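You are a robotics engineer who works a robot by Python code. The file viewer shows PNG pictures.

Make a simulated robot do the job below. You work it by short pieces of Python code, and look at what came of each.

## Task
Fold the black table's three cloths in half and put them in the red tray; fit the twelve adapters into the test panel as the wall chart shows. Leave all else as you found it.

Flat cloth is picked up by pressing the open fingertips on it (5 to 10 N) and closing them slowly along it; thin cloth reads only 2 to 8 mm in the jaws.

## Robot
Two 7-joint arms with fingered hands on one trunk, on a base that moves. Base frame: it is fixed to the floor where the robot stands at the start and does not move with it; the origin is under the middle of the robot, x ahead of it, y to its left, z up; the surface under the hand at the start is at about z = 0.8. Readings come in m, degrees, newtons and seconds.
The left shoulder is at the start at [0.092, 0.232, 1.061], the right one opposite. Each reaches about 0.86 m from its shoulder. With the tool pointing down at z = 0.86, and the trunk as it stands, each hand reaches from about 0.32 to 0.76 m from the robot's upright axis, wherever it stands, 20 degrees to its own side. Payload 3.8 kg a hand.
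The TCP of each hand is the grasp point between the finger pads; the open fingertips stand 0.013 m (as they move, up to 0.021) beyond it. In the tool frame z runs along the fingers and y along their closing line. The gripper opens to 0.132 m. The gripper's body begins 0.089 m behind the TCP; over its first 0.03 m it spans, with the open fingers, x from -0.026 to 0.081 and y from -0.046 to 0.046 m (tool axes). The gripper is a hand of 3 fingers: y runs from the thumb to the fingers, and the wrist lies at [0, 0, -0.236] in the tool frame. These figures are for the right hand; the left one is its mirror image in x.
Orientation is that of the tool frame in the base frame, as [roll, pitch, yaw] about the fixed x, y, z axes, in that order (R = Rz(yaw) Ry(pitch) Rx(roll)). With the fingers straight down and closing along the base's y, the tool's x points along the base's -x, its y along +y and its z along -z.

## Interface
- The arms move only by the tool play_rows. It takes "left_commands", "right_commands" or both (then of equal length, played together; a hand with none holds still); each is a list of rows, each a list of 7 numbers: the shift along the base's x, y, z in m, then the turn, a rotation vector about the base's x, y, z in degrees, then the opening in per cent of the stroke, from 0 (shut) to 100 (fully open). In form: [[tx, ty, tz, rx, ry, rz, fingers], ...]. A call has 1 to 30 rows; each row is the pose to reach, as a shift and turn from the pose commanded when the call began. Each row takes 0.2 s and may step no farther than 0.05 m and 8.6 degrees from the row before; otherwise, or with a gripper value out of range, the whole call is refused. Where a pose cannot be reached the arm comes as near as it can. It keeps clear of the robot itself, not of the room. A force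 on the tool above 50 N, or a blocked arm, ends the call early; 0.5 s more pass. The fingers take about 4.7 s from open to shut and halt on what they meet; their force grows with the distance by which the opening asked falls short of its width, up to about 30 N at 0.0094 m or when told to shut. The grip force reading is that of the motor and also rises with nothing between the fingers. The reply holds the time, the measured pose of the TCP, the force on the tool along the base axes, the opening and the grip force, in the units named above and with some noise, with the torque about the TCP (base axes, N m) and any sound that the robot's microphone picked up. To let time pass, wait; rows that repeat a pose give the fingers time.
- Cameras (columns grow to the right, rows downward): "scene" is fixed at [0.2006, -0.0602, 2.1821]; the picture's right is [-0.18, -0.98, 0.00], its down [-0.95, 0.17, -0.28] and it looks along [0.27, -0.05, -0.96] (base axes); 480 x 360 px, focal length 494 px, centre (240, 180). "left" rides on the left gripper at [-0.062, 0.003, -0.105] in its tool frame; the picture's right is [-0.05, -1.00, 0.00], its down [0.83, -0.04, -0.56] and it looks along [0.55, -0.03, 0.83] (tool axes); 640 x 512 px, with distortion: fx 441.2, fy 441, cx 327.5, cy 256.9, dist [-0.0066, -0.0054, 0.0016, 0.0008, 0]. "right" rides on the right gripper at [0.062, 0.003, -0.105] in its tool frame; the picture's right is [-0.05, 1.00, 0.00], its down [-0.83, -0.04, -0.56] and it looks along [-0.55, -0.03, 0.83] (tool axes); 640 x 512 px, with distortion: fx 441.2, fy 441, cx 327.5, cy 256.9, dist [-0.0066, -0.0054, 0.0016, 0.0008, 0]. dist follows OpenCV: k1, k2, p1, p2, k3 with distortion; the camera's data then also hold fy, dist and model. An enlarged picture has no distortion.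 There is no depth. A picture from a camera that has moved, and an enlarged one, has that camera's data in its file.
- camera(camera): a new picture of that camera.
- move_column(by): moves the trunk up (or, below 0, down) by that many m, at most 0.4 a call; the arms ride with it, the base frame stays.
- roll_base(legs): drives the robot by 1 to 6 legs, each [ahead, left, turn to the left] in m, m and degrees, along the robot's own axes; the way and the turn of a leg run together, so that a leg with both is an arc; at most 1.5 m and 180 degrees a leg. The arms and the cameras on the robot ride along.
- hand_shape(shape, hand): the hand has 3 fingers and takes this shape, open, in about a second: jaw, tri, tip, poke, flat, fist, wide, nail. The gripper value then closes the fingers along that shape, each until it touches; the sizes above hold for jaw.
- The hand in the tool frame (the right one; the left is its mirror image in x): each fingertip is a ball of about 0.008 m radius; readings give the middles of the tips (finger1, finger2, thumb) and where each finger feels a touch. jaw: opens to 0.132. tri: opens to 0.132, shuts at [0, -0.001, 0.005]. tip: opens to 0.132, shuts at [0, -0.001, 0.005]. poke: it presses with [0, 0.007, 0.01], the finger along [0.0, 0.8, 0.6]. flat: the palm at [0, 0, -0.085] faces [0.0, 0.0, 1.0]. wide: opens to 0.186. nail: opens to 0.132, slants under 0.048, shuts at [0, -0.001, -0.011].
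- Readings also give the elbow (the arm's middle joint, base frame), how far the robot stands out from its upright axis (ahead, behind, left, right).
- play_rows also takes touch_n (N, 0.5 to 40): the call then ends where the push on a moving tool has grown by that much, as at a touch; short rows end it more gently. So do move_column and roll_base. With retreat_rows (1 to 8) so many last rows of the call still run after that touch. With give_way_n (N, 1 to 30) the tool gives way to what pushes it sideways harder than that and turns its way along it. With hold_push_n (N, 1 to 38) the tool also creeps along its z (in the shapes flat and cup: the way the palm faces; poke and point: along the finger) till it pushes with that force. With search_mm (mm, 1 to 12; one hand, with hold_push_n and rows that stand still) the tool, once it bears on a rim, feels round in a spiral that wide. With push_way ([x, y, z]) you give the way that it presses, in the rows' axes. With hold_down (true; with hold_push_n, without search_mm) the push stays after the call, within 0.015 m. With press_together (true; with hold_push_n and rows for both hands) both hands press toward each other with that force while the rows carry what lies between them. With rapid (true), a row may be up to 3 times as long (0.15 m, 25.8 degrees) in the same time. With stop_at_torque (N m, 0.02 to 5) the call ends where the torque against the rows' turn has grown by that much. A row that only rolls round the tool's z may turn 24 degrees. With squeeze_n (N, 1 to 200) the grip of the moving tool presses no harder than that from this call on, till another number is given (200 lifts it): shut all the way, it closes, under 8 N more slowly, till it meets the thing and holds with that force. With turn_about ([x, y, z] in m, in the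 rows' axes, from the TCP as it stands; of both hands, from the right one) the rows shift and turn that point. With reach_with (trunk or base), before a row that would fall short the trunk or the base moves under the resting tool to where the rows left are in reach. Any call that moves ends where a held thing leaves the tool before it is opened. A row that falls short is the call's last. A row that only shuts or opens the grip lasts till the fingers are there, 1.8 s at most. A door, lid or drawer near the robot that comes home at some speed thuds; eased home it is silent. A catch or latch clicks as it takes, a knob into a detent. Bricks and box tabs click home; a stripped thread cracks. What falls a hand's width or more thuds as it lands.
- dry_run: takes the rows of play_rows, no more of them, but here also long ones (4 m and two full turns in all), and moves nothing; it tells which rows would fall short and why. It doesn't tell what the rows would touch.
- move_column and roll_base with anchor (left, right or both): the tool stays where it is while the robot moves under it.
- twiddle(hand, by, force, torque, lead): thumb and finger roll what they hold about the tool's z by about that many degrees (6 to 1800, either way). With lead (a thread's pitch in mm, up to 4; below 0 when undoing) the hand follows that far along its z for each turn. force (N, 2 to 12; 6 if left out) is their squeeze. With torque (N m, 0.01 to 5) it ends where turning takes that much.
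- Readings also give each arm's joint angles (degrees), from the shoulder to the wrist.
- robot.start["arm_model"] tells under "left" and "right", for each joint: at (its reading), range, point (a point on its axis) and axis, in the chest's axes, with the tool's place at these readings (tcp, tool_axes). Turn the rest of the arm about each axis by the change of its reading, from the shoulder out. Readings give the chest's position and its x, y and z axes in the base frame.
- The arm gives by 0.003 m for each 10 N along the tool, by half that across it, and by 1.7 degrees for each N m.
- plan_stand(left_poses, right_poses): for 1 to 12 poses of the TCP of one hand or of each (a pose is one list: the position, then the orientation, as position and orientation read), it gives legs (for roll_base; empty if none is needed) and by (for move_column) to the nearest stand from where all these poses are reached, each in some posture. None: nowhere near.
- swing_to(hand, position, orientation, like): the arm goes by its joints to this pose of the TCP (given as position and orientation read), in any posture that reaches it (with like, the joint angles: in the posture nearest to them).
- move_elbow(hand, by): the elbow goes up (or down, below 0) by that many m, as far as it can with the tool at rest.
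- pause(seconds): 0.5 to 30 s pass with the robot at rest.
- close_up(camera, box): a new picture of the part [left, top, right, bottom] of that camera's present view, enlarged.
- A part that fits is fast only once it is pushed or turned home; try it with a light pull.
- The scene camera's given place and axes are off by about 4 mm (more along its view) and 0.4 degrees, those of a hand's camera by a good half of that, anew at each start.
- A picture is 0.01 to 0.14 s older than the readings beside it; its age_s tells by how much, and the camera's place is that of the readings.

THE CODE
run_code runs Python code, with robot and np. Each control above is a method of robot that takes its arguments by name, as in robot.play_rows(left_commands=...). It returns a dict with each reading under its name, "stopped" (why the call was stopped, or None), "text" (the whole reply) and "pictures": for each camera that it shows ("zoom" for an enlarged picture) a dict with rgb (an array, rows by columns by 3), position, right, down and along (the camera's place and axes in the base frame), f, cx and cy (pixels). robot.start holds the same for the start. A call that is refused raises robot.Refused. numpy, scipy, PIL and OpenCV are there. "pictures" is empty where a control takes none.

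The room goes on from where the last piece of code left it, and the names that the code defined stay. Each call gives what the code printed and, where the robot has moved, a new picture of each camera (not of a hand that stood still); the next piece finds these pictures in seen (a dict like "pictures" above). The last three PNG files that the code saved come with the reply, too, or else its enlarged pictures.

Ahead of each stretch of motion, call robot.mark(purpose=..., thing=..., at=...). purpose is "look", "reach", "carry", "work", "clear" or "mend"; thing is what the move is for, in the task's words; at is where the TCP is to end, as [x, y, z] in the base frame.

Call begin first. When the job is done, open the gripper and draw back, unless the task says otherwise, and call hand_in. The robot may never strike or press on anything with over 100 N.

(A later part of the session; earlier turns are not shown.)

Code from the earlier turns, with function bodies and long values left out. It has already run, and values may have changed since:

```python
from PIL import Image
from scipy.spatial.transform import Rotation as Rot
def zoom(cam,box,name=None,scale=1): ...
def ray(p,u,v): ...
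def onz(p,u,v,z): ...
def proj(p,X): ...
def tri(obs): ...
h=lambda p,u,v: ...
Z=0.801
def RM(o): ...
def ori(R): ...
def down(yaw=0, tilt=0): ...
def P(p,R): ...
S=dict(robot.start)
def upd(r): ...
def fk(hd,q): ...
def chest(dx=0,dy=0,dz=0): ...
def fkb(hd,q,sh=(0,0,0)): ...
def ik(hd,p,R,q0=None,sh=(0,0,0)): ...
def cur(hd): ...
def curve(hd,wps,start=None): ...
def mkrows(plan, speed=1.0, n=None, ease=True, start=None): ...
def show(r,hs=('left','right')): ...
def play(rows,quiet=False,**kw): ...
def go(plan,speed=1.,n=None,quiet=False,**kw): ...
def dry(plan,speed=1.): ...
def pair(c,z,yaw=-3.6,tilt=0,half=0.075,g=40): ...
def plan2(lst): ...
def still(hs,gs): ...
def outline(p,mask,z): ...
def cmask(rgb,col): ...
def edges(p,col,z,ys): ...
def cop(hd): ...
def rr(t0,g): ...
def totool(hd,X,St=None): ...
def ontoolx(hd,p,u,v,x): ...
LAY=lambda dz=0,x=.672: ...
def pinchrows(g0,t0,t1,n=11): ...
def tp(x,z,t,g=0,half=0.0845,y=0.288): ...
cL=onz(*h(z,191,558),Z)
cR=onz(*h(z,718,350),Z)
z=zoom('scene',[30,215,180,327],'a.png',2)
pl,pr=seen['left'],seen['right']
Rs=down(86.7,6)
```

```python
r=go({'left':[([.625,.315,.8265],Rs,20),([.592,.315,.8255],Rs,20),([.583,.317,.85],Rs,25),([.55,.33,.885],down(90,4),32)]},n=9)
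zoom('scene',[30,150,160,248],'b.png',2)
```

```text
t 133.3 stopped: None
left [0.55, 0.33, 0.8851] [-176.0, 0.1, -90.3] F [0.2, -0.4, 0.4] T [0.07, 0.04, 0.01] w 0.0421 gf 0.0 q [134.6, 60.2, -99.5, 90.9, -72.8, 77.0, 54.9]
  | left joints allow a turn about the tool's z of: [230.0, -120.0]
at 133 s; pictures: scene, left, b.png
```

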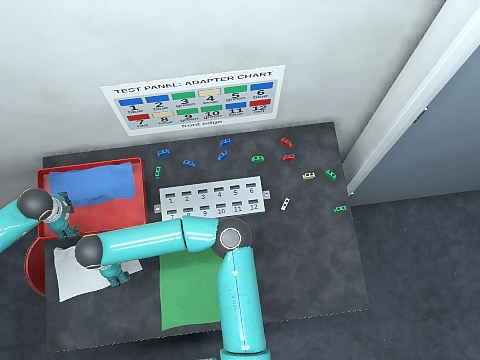

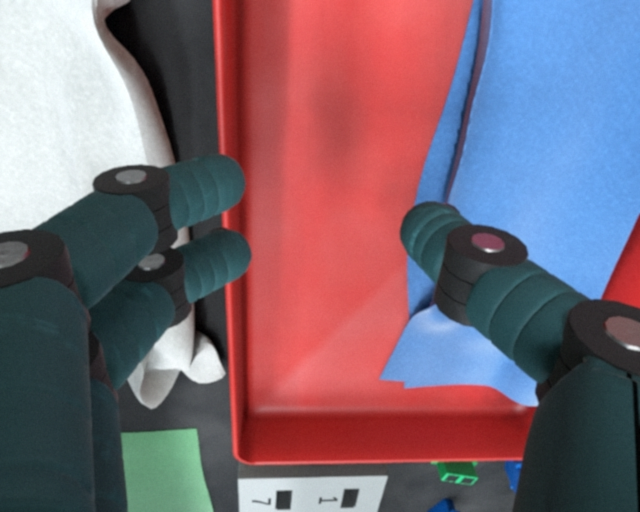

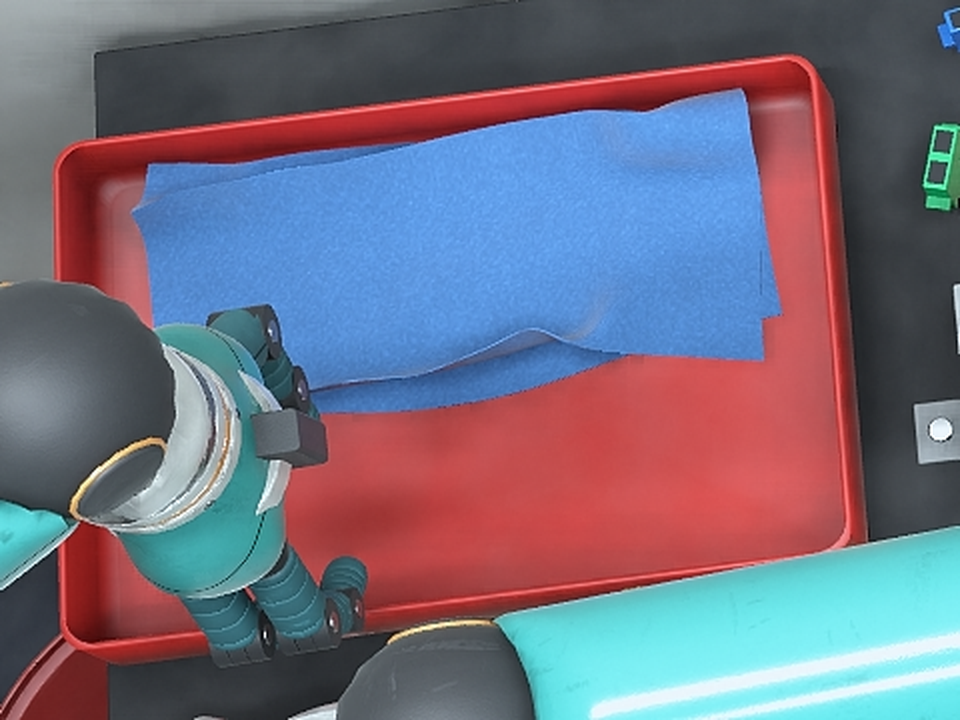

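```python
pl=seen['left']
print([onz(pl,*uv,.807)[:2] for uv in [(381,379),(395,350),(410,320),(405,388)]])
Rs=down(88,10)
r=go({'right':[([.50,.21,.895],down(94,5),32),([.61,.197,.88],Rs,32),([.631,.195,.85],Rs,32),([.631,.195,.828],Rs,32)],
      'left':[([.50,.345,.885],down(92,2),32),([.44,.36,.875],down(96,0),32),([.40,.368,.865],down(99,-1.5),32),([.39,.37,.86],down(100,-1.6),32)]},n=10)
r=play(still(('right',),[32]*4),hold_push_n=2.5)
```

```text
[array([0.5947, 0.1778]), array([0.6002, 0.2029]), array([0.6057, 0.2263]), array([0.6112, 0.1688])]
t 135.8 stopped: None
right [0.6315, 0.1949, 0.8276] [-170.3, 0.4, -92.0] F [-0.3, 0.2, 0.0] T [-0.03, -0.05, -0.01] w 0.0406 gf 0.0 q [121.0, 27.5, -80.0, 55.1, 87.4, -82.2, -123.4]
left [0.3905, 0.3699, 0.8601] [178.6, 0.0, -80.0] F [0.3, -0.1, 0.5] T [0.03, 0.06, 0.0] w 0.0421 gf 0.0 q [136.9, 78.6, -102.0, 126.3, -74.0, 74.2, 80.9]
  | left joints allow a turn about the tool's z of: [250.0, -90.0] | right joints allow a turn about the tool's z of: [290.0, -40.0]
t 137.0 stopped: None
right [0.6315, 0.195, 0.8241] [-170.3, 0.4, -92.1] F [-0.4, 0.2, 0.0] T [-0.03, -0.07, -0.01] w 0.0406 gf 0.1 q [120.7, 27.5, -80.1, 55.3, 87.1, -81.9, -123.3]
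  | right joints allow a turn about the tool's z of: [290.0, -40.0]
at 137 s; pictures: scene, right, left
```

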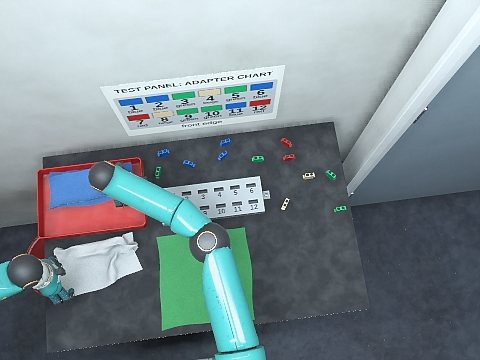

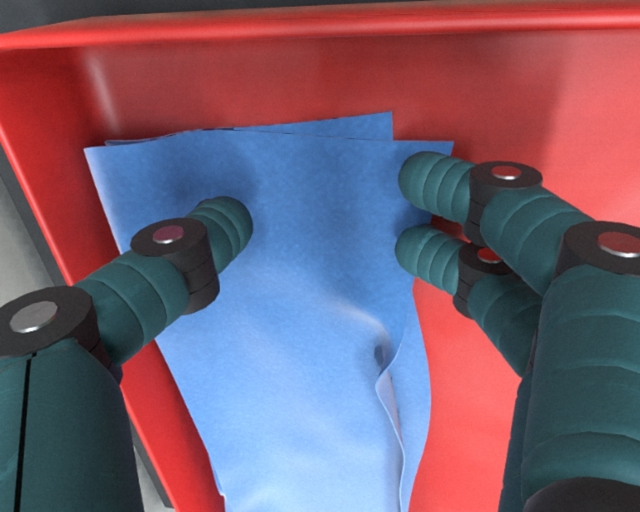

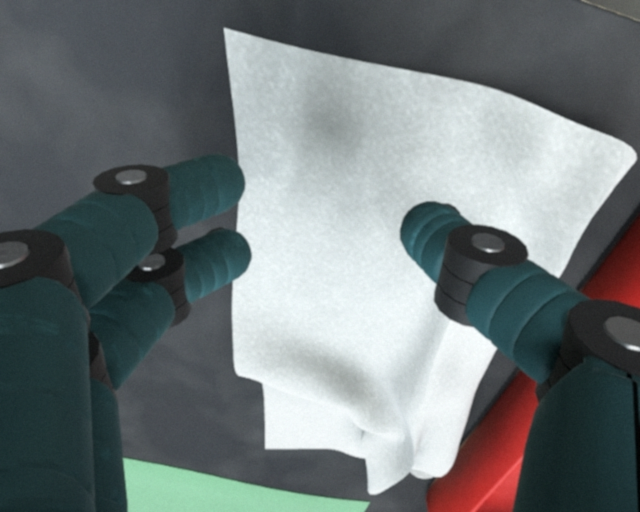

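```python
r=play({'right_commands':[[.003,0,-.0015,0,0,0,32]]*4+[[.003-.001*i,-.003*i,-.0015,0,0,0,32] for i in (1,2,3,4)]},hold_push_n=3)
```

```text
t 139.1 stopped: None
right [0.6305, 0.1843, 0.8232] [-170.3, 0.6, -92.0] F [0.2, 0.8, 3.9] T [0.01, 0.06, -0.03] w 0.0403 gf 0.3 q [120.0, 29.5, -79.7, 57.6, 86.9, -81.9, -123.1]
  | right joints allow a turn about the tool's z of: [290.0, -40.0]
at 139 s; pictures: scene, right
```

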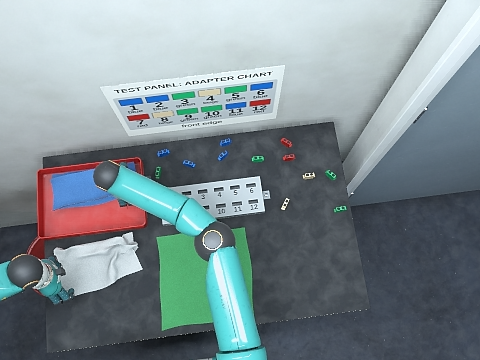

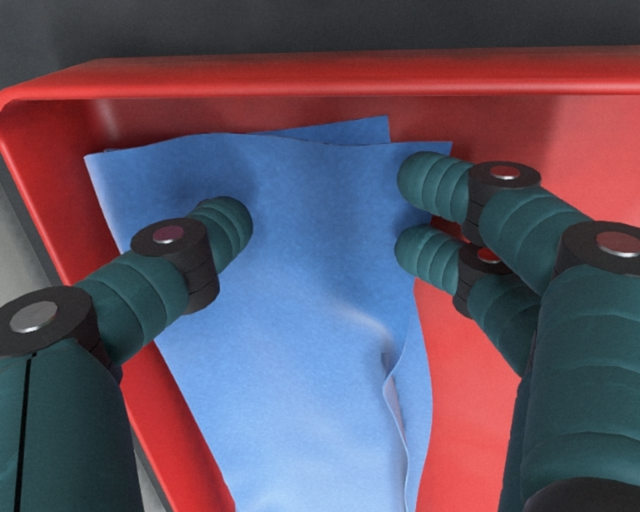

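```python
Rs=down(87,10)
r=go({'left':[([.50,.365,.885],down(94,5),32),([.645,.352,.878],Rs,32),([.668,.35,.845],Rs,32),([.655,.35,.83],Rs,32),([.644,.35,.8255],Rs,32)]},n=12)
r=play({'left_commands':[[0,0,0,0,0,0,32]]*4+[[0,.003*i,0,0,0,0,32] for i in (1,2,3,4)]},hold_push_n=2.5)
show(r,['right'])
```

```text
t 142.0 stopped: None
left [0.6432, 0.3502, 0.8251] [-169.9, 0.6, -92.6] F [0.0, -0.2, 0.5] T [0.04, 0.04, 0.02] w 0.0421 gf 0.1 q [125.9, 52.6, -99.8, 71.7, -78.6, 69.2, 41.6]
  | left joints allow a turn about the tool's z of: [210.0, -130.0]
t 144.0 stopped: None
left [0.6441, 0.3615, 0.8213] [-170.0, 0.5, -92.6] F [0.3, -1.3, 2.4] T [0.01, 0.11, 0.04] w 0.0426 gf 0.0 q [125.1, 53.7, -99.7, 71.6, -78.6, 68.9, 40.4]
  | left joints allow a turn about the tool's z of: [210.0, -130.0]
t 144.0 stopped: None
right [0.63, 0.1833, 0.8229] [-170.4, 0.6, -92.0] F [-0.6, 0.7, 3.6] T [0.03, 0.04, -0.02] w 0.0407 gf 0.1 q [119.9, 29.6, -79.7, 57.8, 86.9, -81.9, -123.1]
  | left joints allow a turn about the tool's z of: [210.0, -130.0]
at 144 s; pictures: scene, left
```

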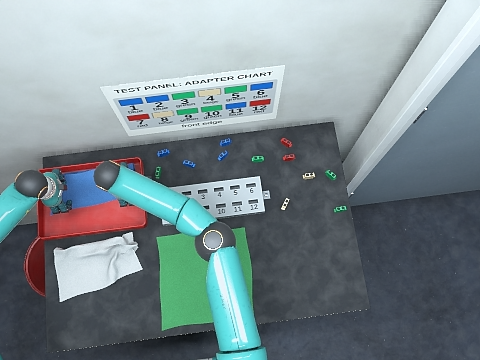

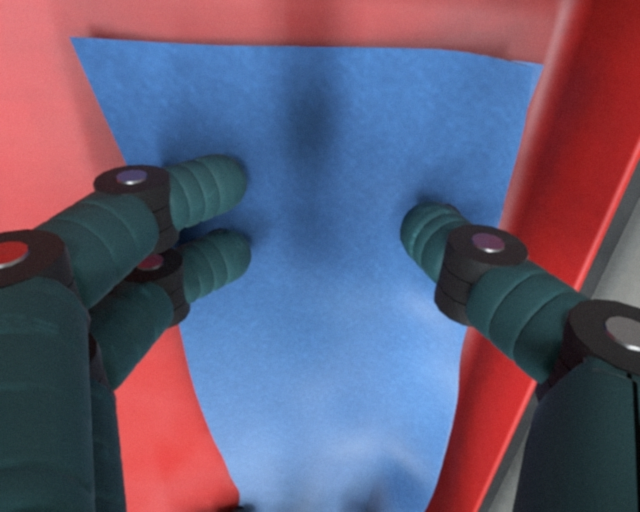

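```python
def downl(yaw,tilt):  # tilt about the hand's own x (keeps both fingers level)
    return Rot.from_euler('z',yaw-90,degrees=True)*down(90,tilt)
robot.mark(purpose='reach',thing='white cloth',at=[0.40,0.292,0.815])
pL,RL=cur('left');pR,RR_=cur('right')
RLt,RRt=downl(100,-2.3),downl(101,-2.2)
r=go({'left':[(pL+[-.003,0,.03],RL,28),([.56,.365,.89],down(92,5),28),([.41,.372,.875],RLt,28),([.3835,.3735,.84],RLt,28),([.3855,.3735,.817],RLt,28)],
      'right':[(pR+[-.003,.003,.03],RR_,25),([.56,.20,.89],down(92,5),25),([.42,.209,.875],RRt,25),([.403,.209,.835],RRt,25),([.4145,.211,.8175],RRt,25)]},n=14)
zoom('scene',[30,150,160,248],'b.png',2)
```

```text
t 147.4 stopped: None
left [0.386, 0.3735, 0.8157] [177.9, 0.2, -80.1] F [0.1, -0.2, 0.6] T [0.03, 0.02, 0.0] w 0.0363 gf 0.0 q [131.4, 77.3, -104.1, 127.2, -79.9, 69.9, 82.5]
right [0.4155, 0.2106, 0.8161] [177.8, -0.1, -79.2] F [-0.2, 0.2, -0.2] T [-0.02, -0.03, 0.0] w 0.0322 gf 0.0 q [118.2, 37.0, -77.8, 100.5, 94.5, -87.4, -101.5]
  | left joints allow a turn about the tool's z of: [250.0, -90.0] | right joints allow a turn about the tool's z of: [270.0, -70.0]
at 148 s; pictures: scene, right, left, b.png
```

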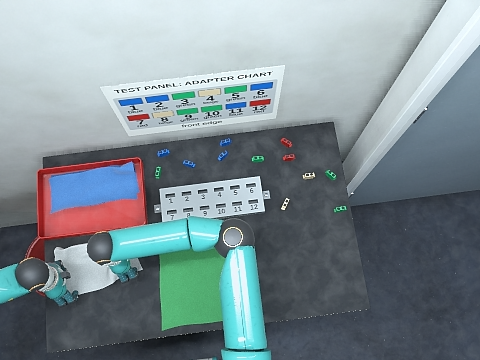

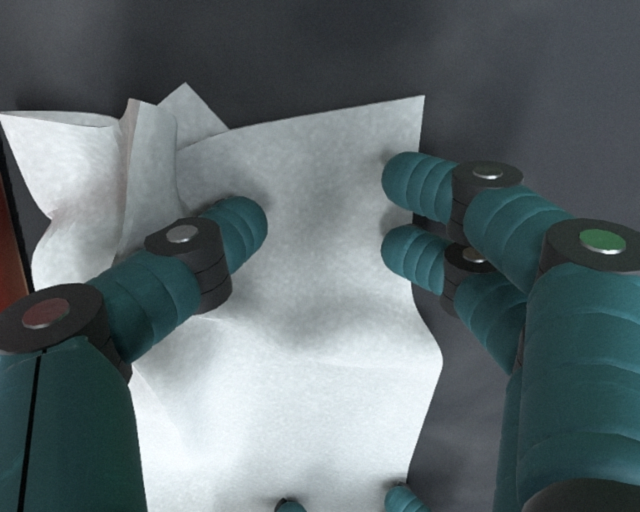

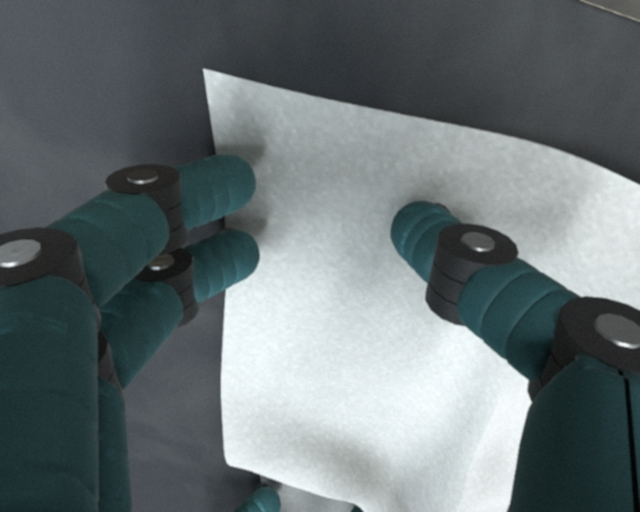

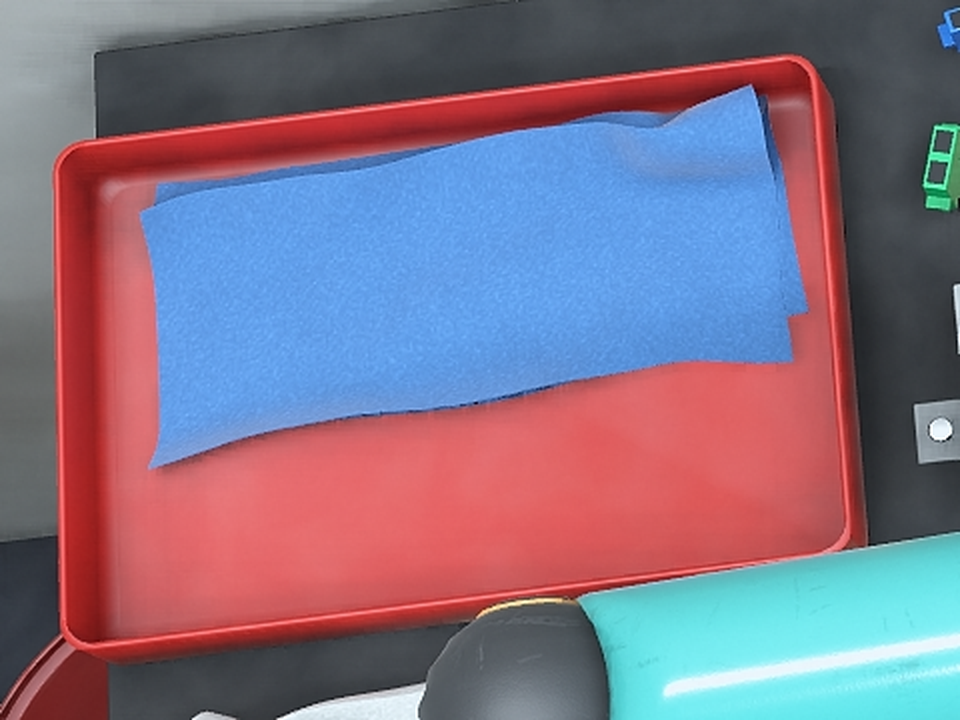

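```python
robot.mark(purpose='work',thing='white cloth',at=[0.40,0.292,0.812])
def pr_(g0): return [[0,0,0,0,0,0,g0]]*4+[[0,0,0,0,0,0,float(g)] for g in np.linspace(g0-4,0,7)]
r=play({'left_commands':pr_(28),'right_commands':pr_(25)},hold_push_n=11,squeeze_n=10)
print(S['left_fingertips'],S['right_fingertips'],cop('left'),cop('right'))
```

```text
t 149.5 stopped: stopped in row 6 (left hand): the held thing left the tool; the commanded pose is now the measured one
left [0.3873, 0.3733, 0.8119] [178.6, 0.1, -80.1] F [0.4, 0.0, 0.6] T [0.01, 0.07, 0.0] w 0.0244 gf 10.1 q [131.1, 77.2, -104.3, 127.6, -81.2, 69.4, 83.3]
right [0.4176, 0.2109, 0.8134] [178.8, -0.1, -79.3] F [-0.1, 0.3, -0.3] T [-0.05, -0.02, 0.0] w 0.0206 gf 9.6 q [118.0, 37.1, -78.0, 101.0, 93.3, -87.0, -101.1]
  | left joints allow a turn about the tool's z of: [250.0, -90.0] | right joints allow a turn about the tool's z of: [270.0, -70.0] | stopped in row 6 (left hand): the held thing left the tool; the commanded pose is now the measured one
[[-0.0125, 0.0164, 0.0037], [0.012, 0.0174, 0.0041], [0.0, -0.0178, 0.0015]] [[0.0123, 0.012, 0.0032], [-0.0109, 0.0125, 0.0036], [0.0005, -0.0119, -0.0001]] (np.float64(-0.1253), np.float64(0.0167)) (np.float64(-0.071), np.float64(0.1797))
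at 150 s; pictures: scene, right, left
```

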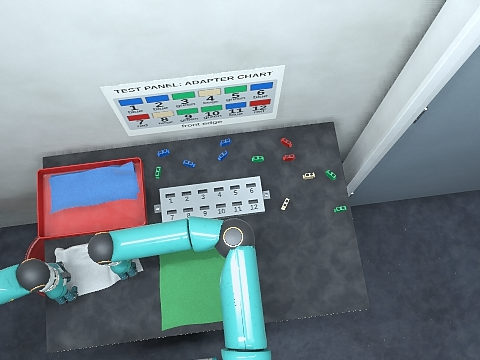

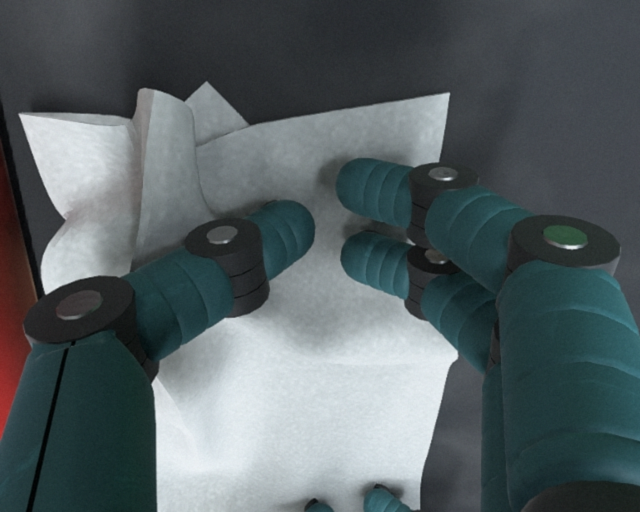

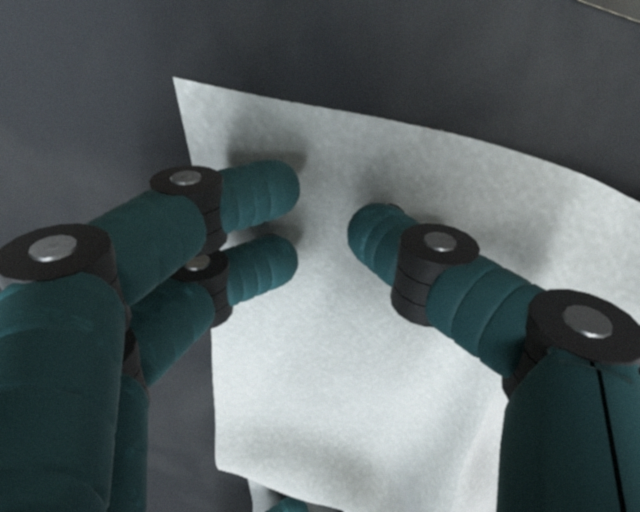

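```python
robot.mark(purpose='mend',thing='white cloth',at=[0.39,0.29,0.815])
RRs=downl(101,1.2)
r=go({'right':[([.416,.2108,.820],downl(101,0),26),([.4135,.2105,.820],RRs,26),([.4135,.2105,.8165],RRs,26)],
      'left':[([.388,.3733,.82],RLt,50),([.39,.3733,.828],RLt,50),([.39,.3733,.83],RLt,50)]},n=4)
r=play({'right_commands':[[0,0,0,0,0,0,26]]*3+[[-.0026*i,-.0005*i,0,0,0,0,26+4*i] for i in range(1,7)]},hold_push_n=4)
```

```text
t 150.9 stopped: None
right [0.4138, 0.2105, 0.816] [-178.9, -0.2, -79.0] F [-0.3, 0.2, 0.0] T [-0.02, -0.04, 0.0] w 0.0335 gf 0.1 q [118.4, 37.6, -78.0, 103.9, 91.4, -86.6, -98.7]
left [0.3905, 0.3729, 0.8297] [177.8, 0.1, -80.1] F [0.2, 0.1, 0.3] T [-0.01, 0.04, 0.0] w 0.0659 gf 0.0 q [132.5, 77.7, -102.7, 126.1, -77.6, 71.7, 81.0]
  | left joints allow a turn about the tool's z of: [250.0, -90.0] | right joints allow a turn about the tool's z of: [270.0, -70.0]
t 153.2 stopped: None
right [0.3996, 0.2077, 0.8143] [-179.1, -0.1, -79.0] F [3.2, 0.1, 5.6] T [-0.06, 0.21, 0.01] w 0.0692 gf 0.1 q [117.9, 38.2, -77.8, 107.0, 91.1, -86.6, -96.2]
  | right_touch: [[0.0094, 0.0455, 0.0142], [-0.0139, 0.0465, 0.0141], -] | right joints allow a turn about the tool's z of: [270.0, -70.0]
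at 153 s; pictures: scene, right, left
```

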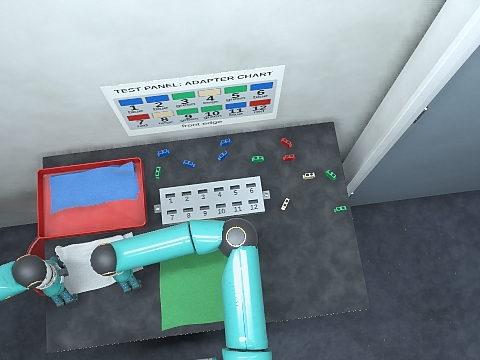

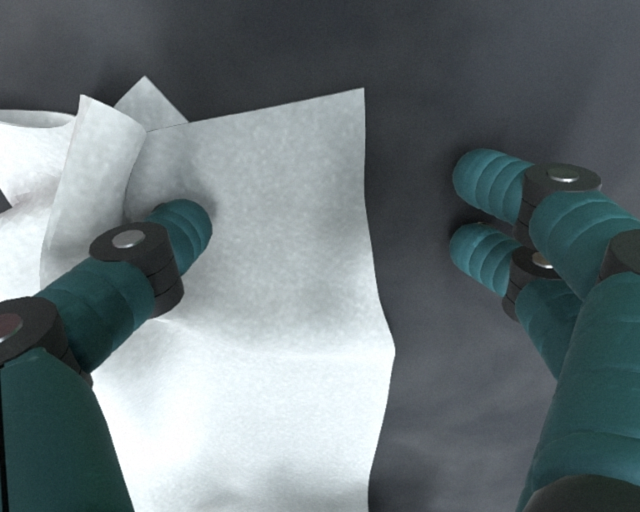

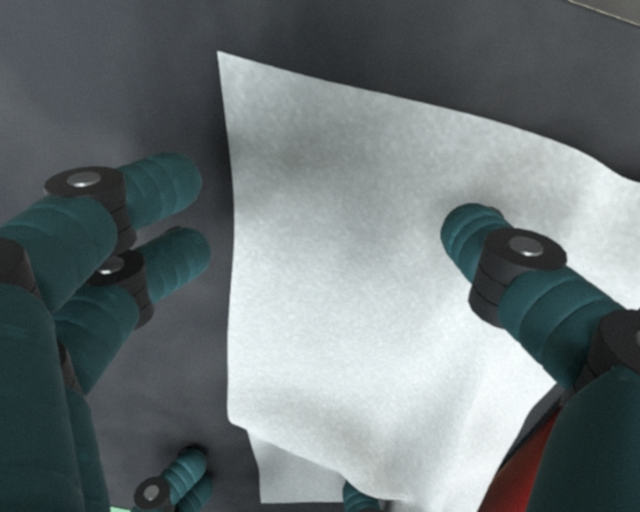

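```python
pr=seen['right'];print([onz(pr,*uv,Z)[:2] for uv in [(364,88),(366,180),(372,260),(135,175),(125,220)]])
r=go({'right':[([.402,.208,.821],RRs,22),([.412,.21,.821],RRs,22),([.4205,.2115,.821],RRs,22),([.4205,.2115,.8165],RRs,22)]},n=7)
r=play({'right_commands':[[0,0,0,0,0,0,22]]*3+[[-.0026*i,-.0005*i,0,0,0,0,22+4*i] for i in range(1,9)]},hold_push_n=4)
```

```text
[array([0.3963, 0.1714]), array([0.391 , 0.1963]), array([0.3839, 0.2233]), array([0.4572, 0.2045]), array([0.4617, 0.2201])]
t 155.0 stopped: None
right [0.4193, 0.2114, 0.8147] [-178.6, 0.1, -78.9] F [-0.4, 0.1, 0.8] T [-0.04, 0.0, -0.01] w 0.0307 gf 0.0 q [117.8, 37.6, -77.6, 103.1, 90.7, -86.6, -99.7]
  | right joints allow a turn about the tool's z of: [270.0, -70.0]
t 157.6 stopped: None
right [0.3984, 0.2073, 0.8149] [-178.6, 0.1, -78.9] F [0.0, 0.4, -0.1] T [-0.06, 0.0, -0.01] w 0.07 gf 0.1 q [117.5, 38.4, -77.3, 107.9, 90.5, -86.7, -95.8]
  | right joints allow a turn about the tool's z of: [260.0, -70.0]
at 158 s; pictures: scene
```

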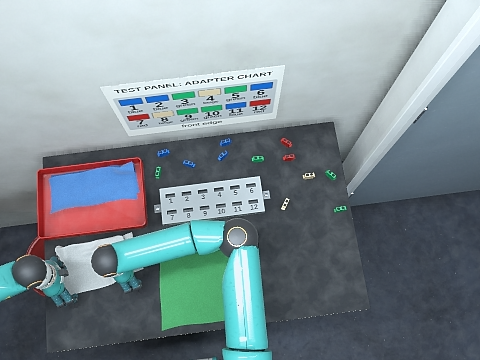

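```python
print(r['text'])
def pic(cam,name=None):
    p=robot.camera(camera=cam)['pictures'][cam]
    if name: Image.fromarray(p['rgb']).save(name)
    return p
pr=pic('right','a.png');pl=pic('left','b.png')
```

```text
time_s: 157.6
left_position: [0.3902, 0.373, 0.8297]
left_orientation: [177.8, 0.1, -80.1]
left_ft_force: [0.1, -0.2, 0.6]
left_torque: [0.03, 0.01, 0.0]
left_gripper_width: 0.0658
left_gripper_force: 0.1
left_shape: jaw
left_fingertips: [[-0.0122, 0.0403, 0.0053], [0.0121, 0.0404, 0.0047], [-0.0002, -0.0413, 0.0037]]
left_joint angles: [132.5, 77.7, -102.7, 126.2, -77.6, 71.7, 81.1]
left_elbow: [0.284, 0.6348, 1.1559]
right_position: [0.3984, 0.2073, 0.8149]
right_orientation: [-178.6, 0.1, -78.9]
right_ft_force: [0.0, 0.4, -0.1]
right_torque: [-0.06, 0.0, -0.01]
right_gripper_width: 0.07
right_gripper_force: 0.1
right_shape: jaw
right_fingertips: [[0.0118, 0.0431, 0.0043], [-0.0119, 0.043, 0.0049], [-0.0003, -0.0446, 0.005]]
right_joint angles: [117.5, 38.4, -77.3, 107.9, 90.5, -86.7, -95.8]
right_elbow: [0.3909, -0.0931, 1.0659]
right joints allow a turn about the tool's z of: [260.0, -70.0]
trunk travel left (down, up): [-0.346, 0.135]
robot x, y, heading: [-0.0272, 0.1828, 0.1]
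stands out: [0.5, 0.28, 0.53, 0.33]
chest position: [0.0219, 0.1821, 1.0455]
chest axes: [[0.8716, 0.0019, -0.4902], [-0.0022, 1.0, 0.0], [0.4902, 0.0011, 0.8716]]
at 158 s; pictures: a.png, b.png
```

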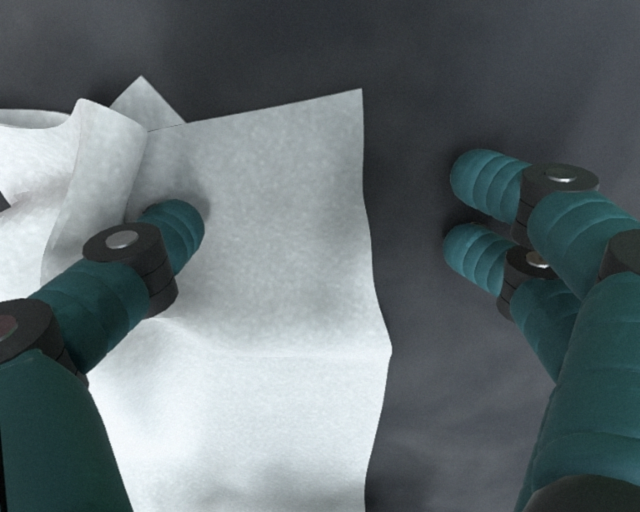

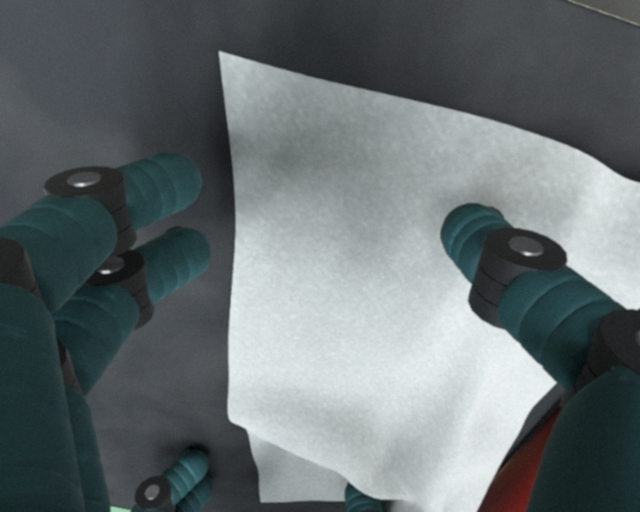

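```python
rows=[[0.002,0,0,0,2.6,0,53]]*5+[[0.002,0,0,0,2.6,0,float(g)] for g in np.linspace(49,0,12)]
r=play({'right_commands':rows},hold_push_n=11,squeeze_n=9)
print(S['right_fingertips'],cop('right'),r.get('right_mean force'))
pl=pic('left','b.png')
```

```text
t 161.7 stopped: None
right [0.4042, 0.2085, 0.8124] [179.7, 0.8, -79.1] F [7.2, 2.0, 12.0] T [0.04, -0.34, 0.0] w 0.0232 gf 9.0 q [116.7, 38.3, -76.8, 105.4, 91.7, -86.7, -98.2]
  | right_touch: [-, -, [0.003, -0.0199, 0.0133]] | right joints allow a turn about the tool's z of: [270.0, -70.0]
[[0.0118, 0.0144, 0.0025], [-0.0125, 0.0137, 0.0023], [0.0002, -0.0178, 0.0039]] (np.float64(0.0205), np.float64(0.0012)) [2.53, 0.36, 10.39]
at 162 s; pictures: scene, right, b.png
```

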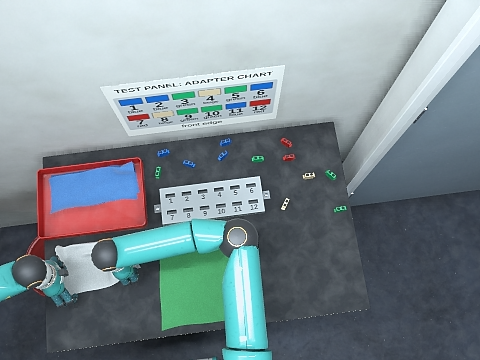

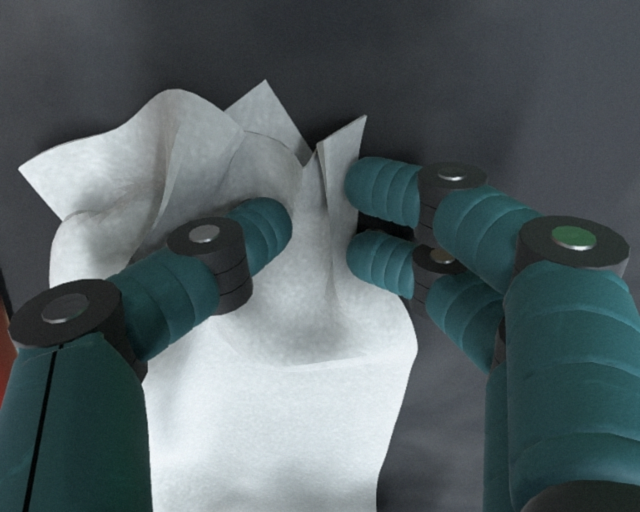

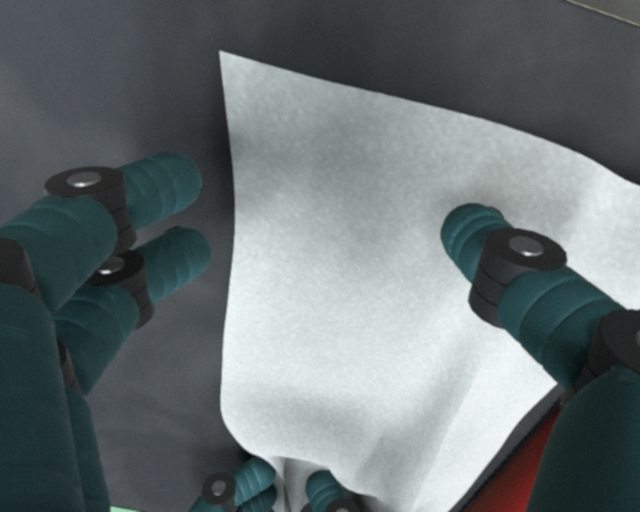

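```python
r=play({'right_commands':[[0,0,0,0,-0.5,0,0]]*5},hold_push_n=5,squeeze_n=14)
print(S['right_fingertips'])
pl=pic('left');print([onz(pl,*uv,Z)[:2] for uv in [(219,51),(229,130),(235,200),(232,280)]])
```

```text
t 163.1 stopped: None
right [0.4016, 0.2078, 0.8123] [179.3, 0.6, -79.2] F [1.6, -0.1, 5.7] T [-0.03, 0.0, -0.02] w 0.0105 gf 13.4 q [116.7, 38.2, -76.8, 105.4, 92.0, -87.0, -97.9]
  | right joints allow a turn about the tool's z of: [270.0, -70.0]
[[0.0117, 0.0106, 0.0029], [-0.0123, 0.0085, 0.0029], [-0.0006, -0.0078, 0.0013]]
[array([0.3487, 0.4059]), array([0.3538, 0.384 ]), array([0.3582, 0.3604]), array([0.3608, 0.3262])]
at 163 s; pictures: scene, right
```

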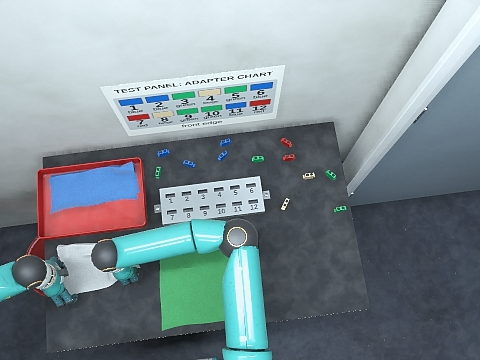

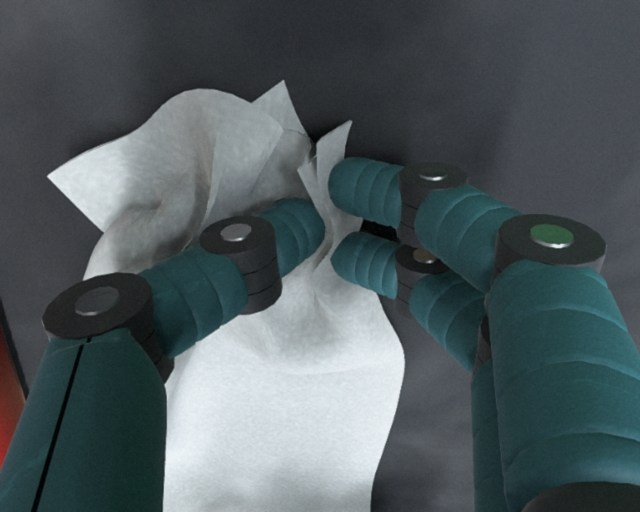

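```python
RLs=downl(100,-1.7)
r=go({'left':[([.378,.3725,.826],RLs,44),([.375,.372,.815],RLs,44)]},n=3,quiet=True)
rows=[[0,0,0,0,0,0,44]]*4+[[0,0,0,0,0,0,float(g)] for g in np.linspace(40,0,10)]
r=play({'left_commands':rows},hold_push_n=11,squeeze_n=9)
print(S['left_fingertips'],cop('left'),r.get('left_mean force'))
```

```text
t 168.6 stopped: None
left [0.3788, 0.3722, 0.8116] [179.3, -0.2, -80.1] F [7.1, 1.5, 11.8] T [0.07, -0.26, 0.0] w 0.0192 gf 9.4 q [130.3, 78.0, -103.2, 130.0, -82.8, 69.4, 85.4]
  | left joints allow a turn about the tool's z of: [250.0, -90.0]
[[-0.0117, 0.012, 0.0027], [0.0111, 0.0102, 0.0034], [-0.0004, -0.0179, 0.0026]] (np.float64(0.0142), np.float64(0.0043)) [2.97, 1.19, 9.71]
at 169 s; pictures: scene, right, left
```

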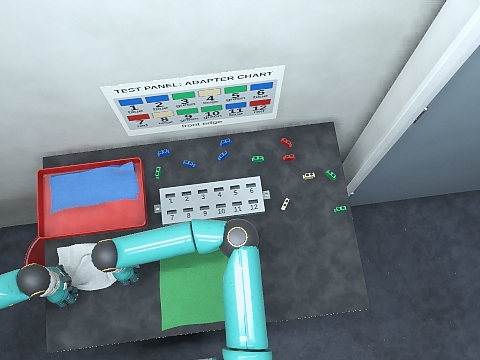

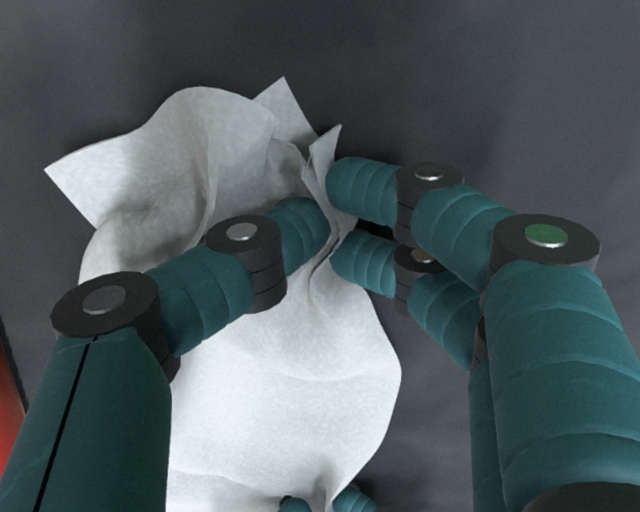

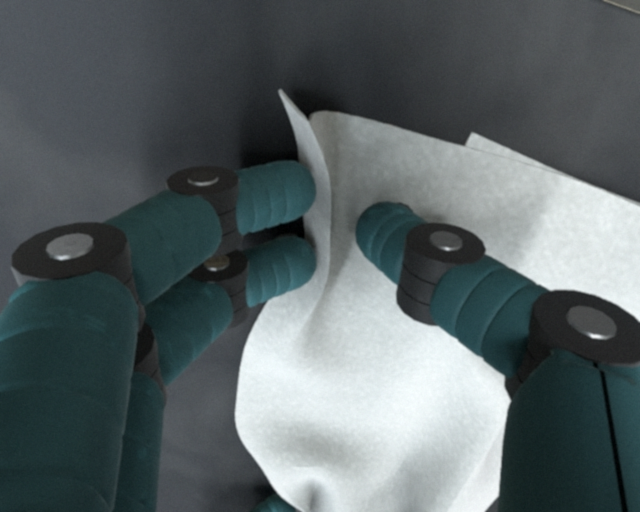

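```python
r=play({'left_commands':[[0,0,0,0,-0.3,0,0]]*5},hold_push_n=5,squeeze_n=14)
print(S['left_fingertips'])
pL,RL=cur('left');pR,RR_=cur('right')
r=go({'left':[(pL+[0,0,.004],RL,0),(pL+[0.002,0,.05],downl(97,0),0)],'right':[(pR+[0,0,.003],RR_,0),(pR+[-0.002,0,.049],downl(97,0),0)]},n=6)
```

```text
t 170.9 stopped: None
left [0.3749, 0.3719, 0.811] [178.7, -0.1, -80.1] F [2.0, 0.8, 7.0] T [-0.02, -0.01, 0.01] w 0.0062 gf 14.3 q [130.2, 78.0, -103.2, 130.2, -82.3, 69.5, 85.3]
  | left_touch: [-, -, [-0.0018, -0.0113, 0.0133]] | left joints allow a turn about the tool's z of: [250.0, -80.0]
[[-0.012, 0.0064, 0.0022], [0.0113, 0.0037, 0.0024], [-0.0006, -0.0091, 0.0017]]
t 172.5 stopped: None
left [0.3765, 0.3718, 0.8587] [179.6, -0.2, -82.6] F [0.3, 0.0, 0.6] T [-0.01, 0.05, 0.0] w 0.0045 gf 13.6 q [134.7, 80.5, -98.9, 130.3, -76.2, 75.0, 81.4]
right [0.398, 0.2075, 0.8589] [-179.6, -0.2, -83.0] F [-0.2, 0.2, -0.2] T [-0.03, -0.04, -0.01] w 0.005 gf 14.3 q [120.9, 39.0, -73.6, 106.3, 96.0, -91.1, -92.8]
  | left joints allow a turn about the tool's z of: [250.0, -90.0] | right joints allow a turn about the tool's z of: [270.0, -80.0]
at 173 s; pictures: scene, right, left
```

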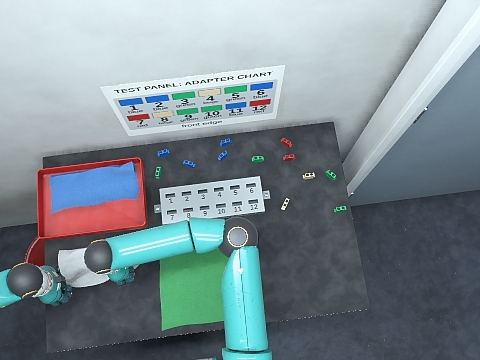

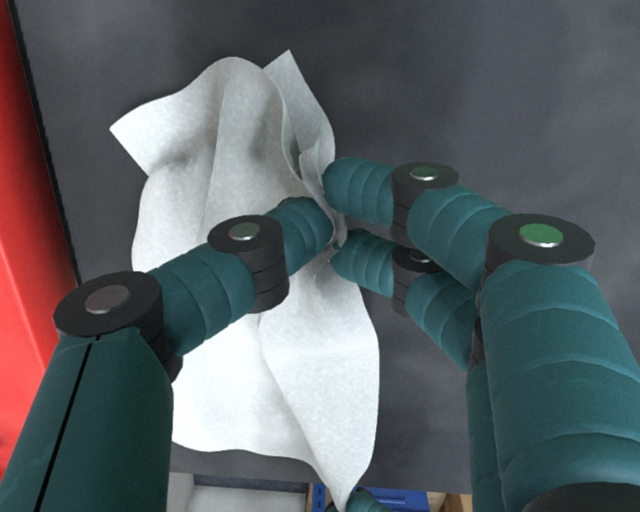

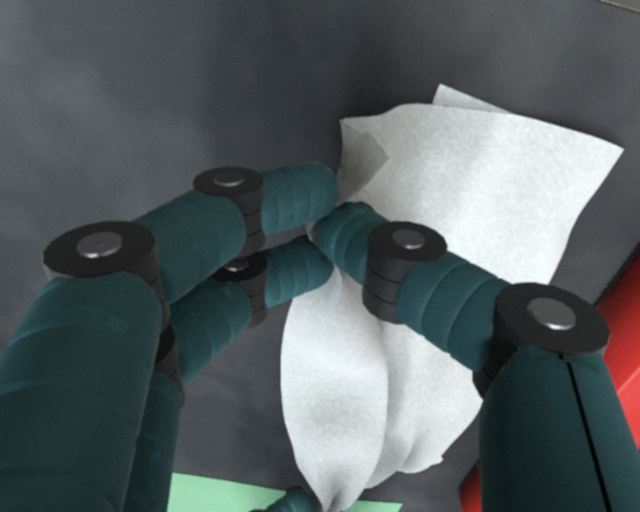

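```python
def tp(x,z,t,g=0,half=0.0895,y=0.288): return pair((x,y),z,yaw=-3.3,tilt=t,half=half,g=g)
pl_=plan2([pair((.40,.289),.95,yaw=3,tilt=4,half=.087,g=0),tp(.43,1.055,10)])
dry(pl_,0.7)
r=go(pl_,0.7)
```

```text
9 every row is in reach
left fingertips at the last pose, as now bent (base frame): [[0.433, 0.39, 1.051], [0.431, 0.366, 1.051], [0.443, 0.377, 1.054]]
right fingertips at the last pose, as now bent (base frame): [[0.417, 0.187, 1.049], [0.418, 0.211, 1.049], [0.431, 0.198, 1.054]]
t 174.9 stopped: None
left [0.4352, 0.3773, 1.0556] [-169.8, 0.6, -93.4] F [0.2, -0.3, 0.5] T [-0.01, 0.08, 0.0] w 0.0043 gf 13.7 q [152.8, 79.9, -89.0, 111.2, -64.6, 94.9, 59.9]
right [0.4249, 0.1982, 1.0545] [-170.0, 0.8, -93.1] F [-0.3, 0.3, -0.2] T [0.0, -0.05, -0.01] w 0.005 gf 14.2 q [142.7, 43.6, -68.9, 95.5, 108.1, -101.8, -90.1]
  | left joints allow a turn about the tool's z of: [240.0, -110.0] | right joints allow a turn about the tool's z of: [270.0, -80.0]
at 175 s; pictures: scene, right, left
```

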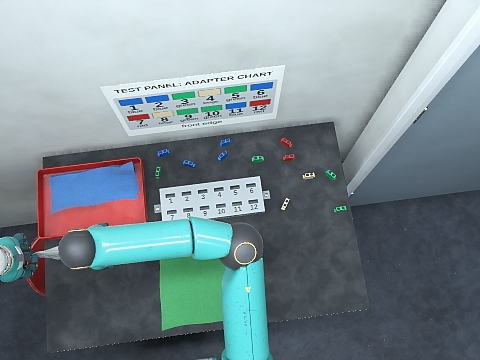

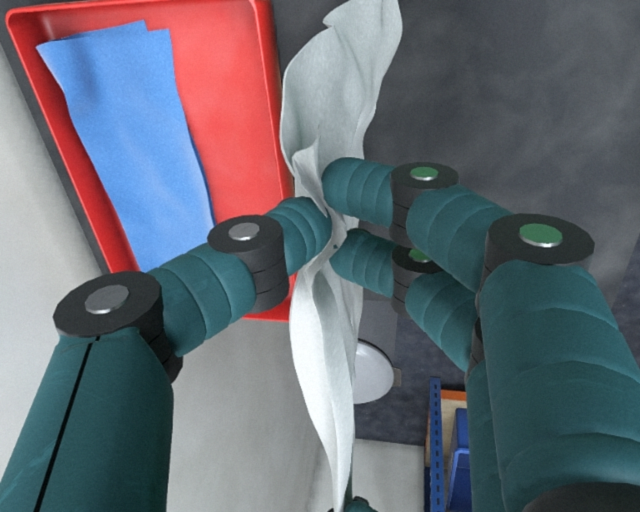

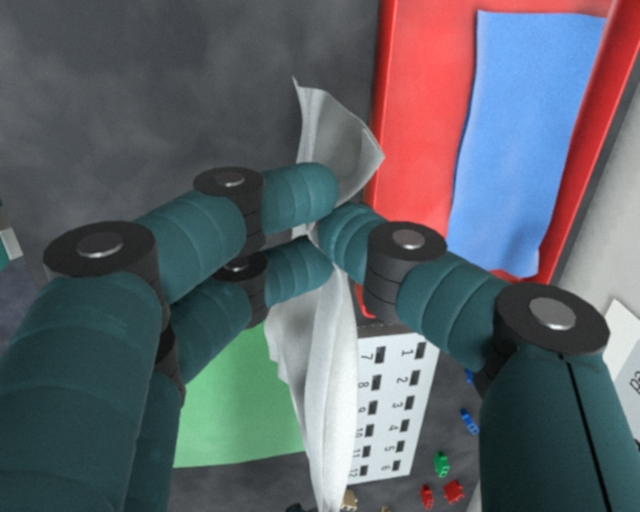

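```python
za=zoom('right',[240,0,460,176],'a.png');zb=zoom('left',[220,280,400,480],'b.png');zc_=zoom('left',[250,50,420,190],'c.png')
```

```text
at 178 s; pictures: a.png, b.png, c.png
```

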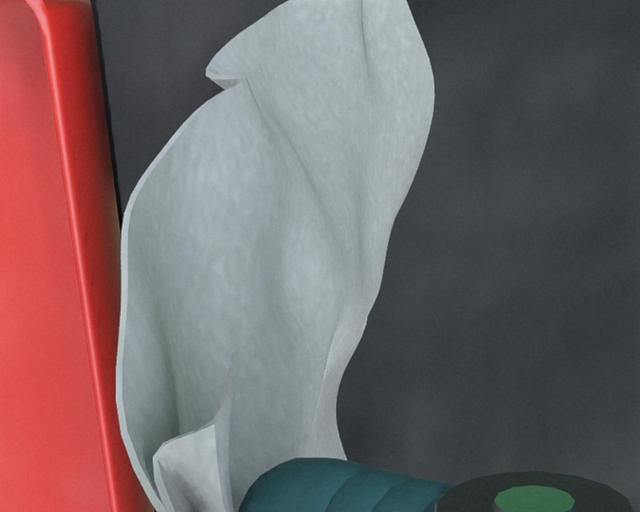

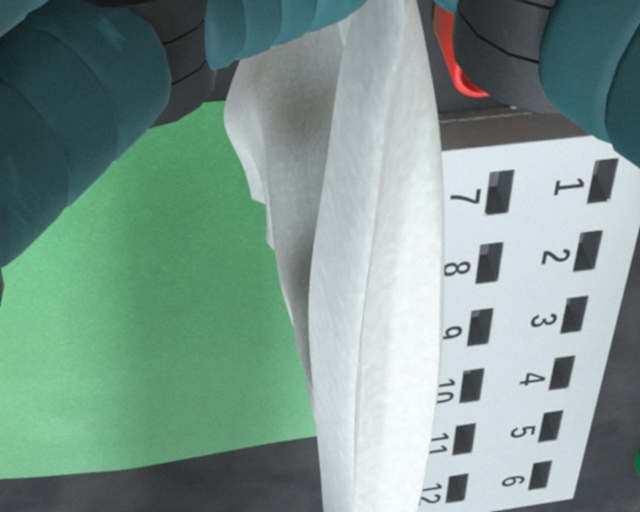

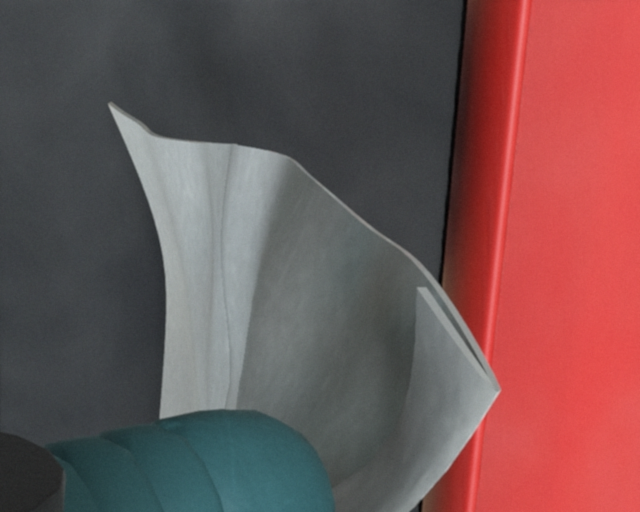

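```python
robot.mark(purpose='carry',thing='white cloth',at=[0.68,0.288,0.90])
def tq(x,z,t,dx=0,dz=0,g=0,half=0.0895,y=0.29):
    a,b=tp(x,z,t,g,half,y);return (a[0]+[dx,0,dz],a[1],a[2]),b
r=go(plan2([tq(.49,1.03,12,dz=.022),tq(.555,1.0,16,dz=.025),tq(.615,.96,20,dz=.025)]),n=9)
z=zoom('scene',[30,150,160,248],'a.png',2)
```

```text
t 180.0 stopped: None
left [0.6205, 0.3796, 0.9841] [-160.1, 1.2, -93.2] F [-0.1, -2.4, 0.0] T [0.02, 0.05, 0.03] w 0.0039 gf 14.8 q [138.3, 66.2, -93.2, 85.4, -82.0, 78.4, 44.8]
right [0.6097, 0.2013, 0.96] [-160.1, 0.7, -93.1] F [-0.5, 2.1, 0.2] T [0.01, -0.1, 0.01] w 0.005 gf 13.6 q [132.2, 35.0, -77.8, 70.6, 86.0, -88.1, -111.9]
  | left joints allow a turn about the tool's z of: [210.0, -130.0] | right joints allow a turn about the tool's z of: [280.0, -60.0]
at 180 s; pictures: scene, right, left, a.png
```

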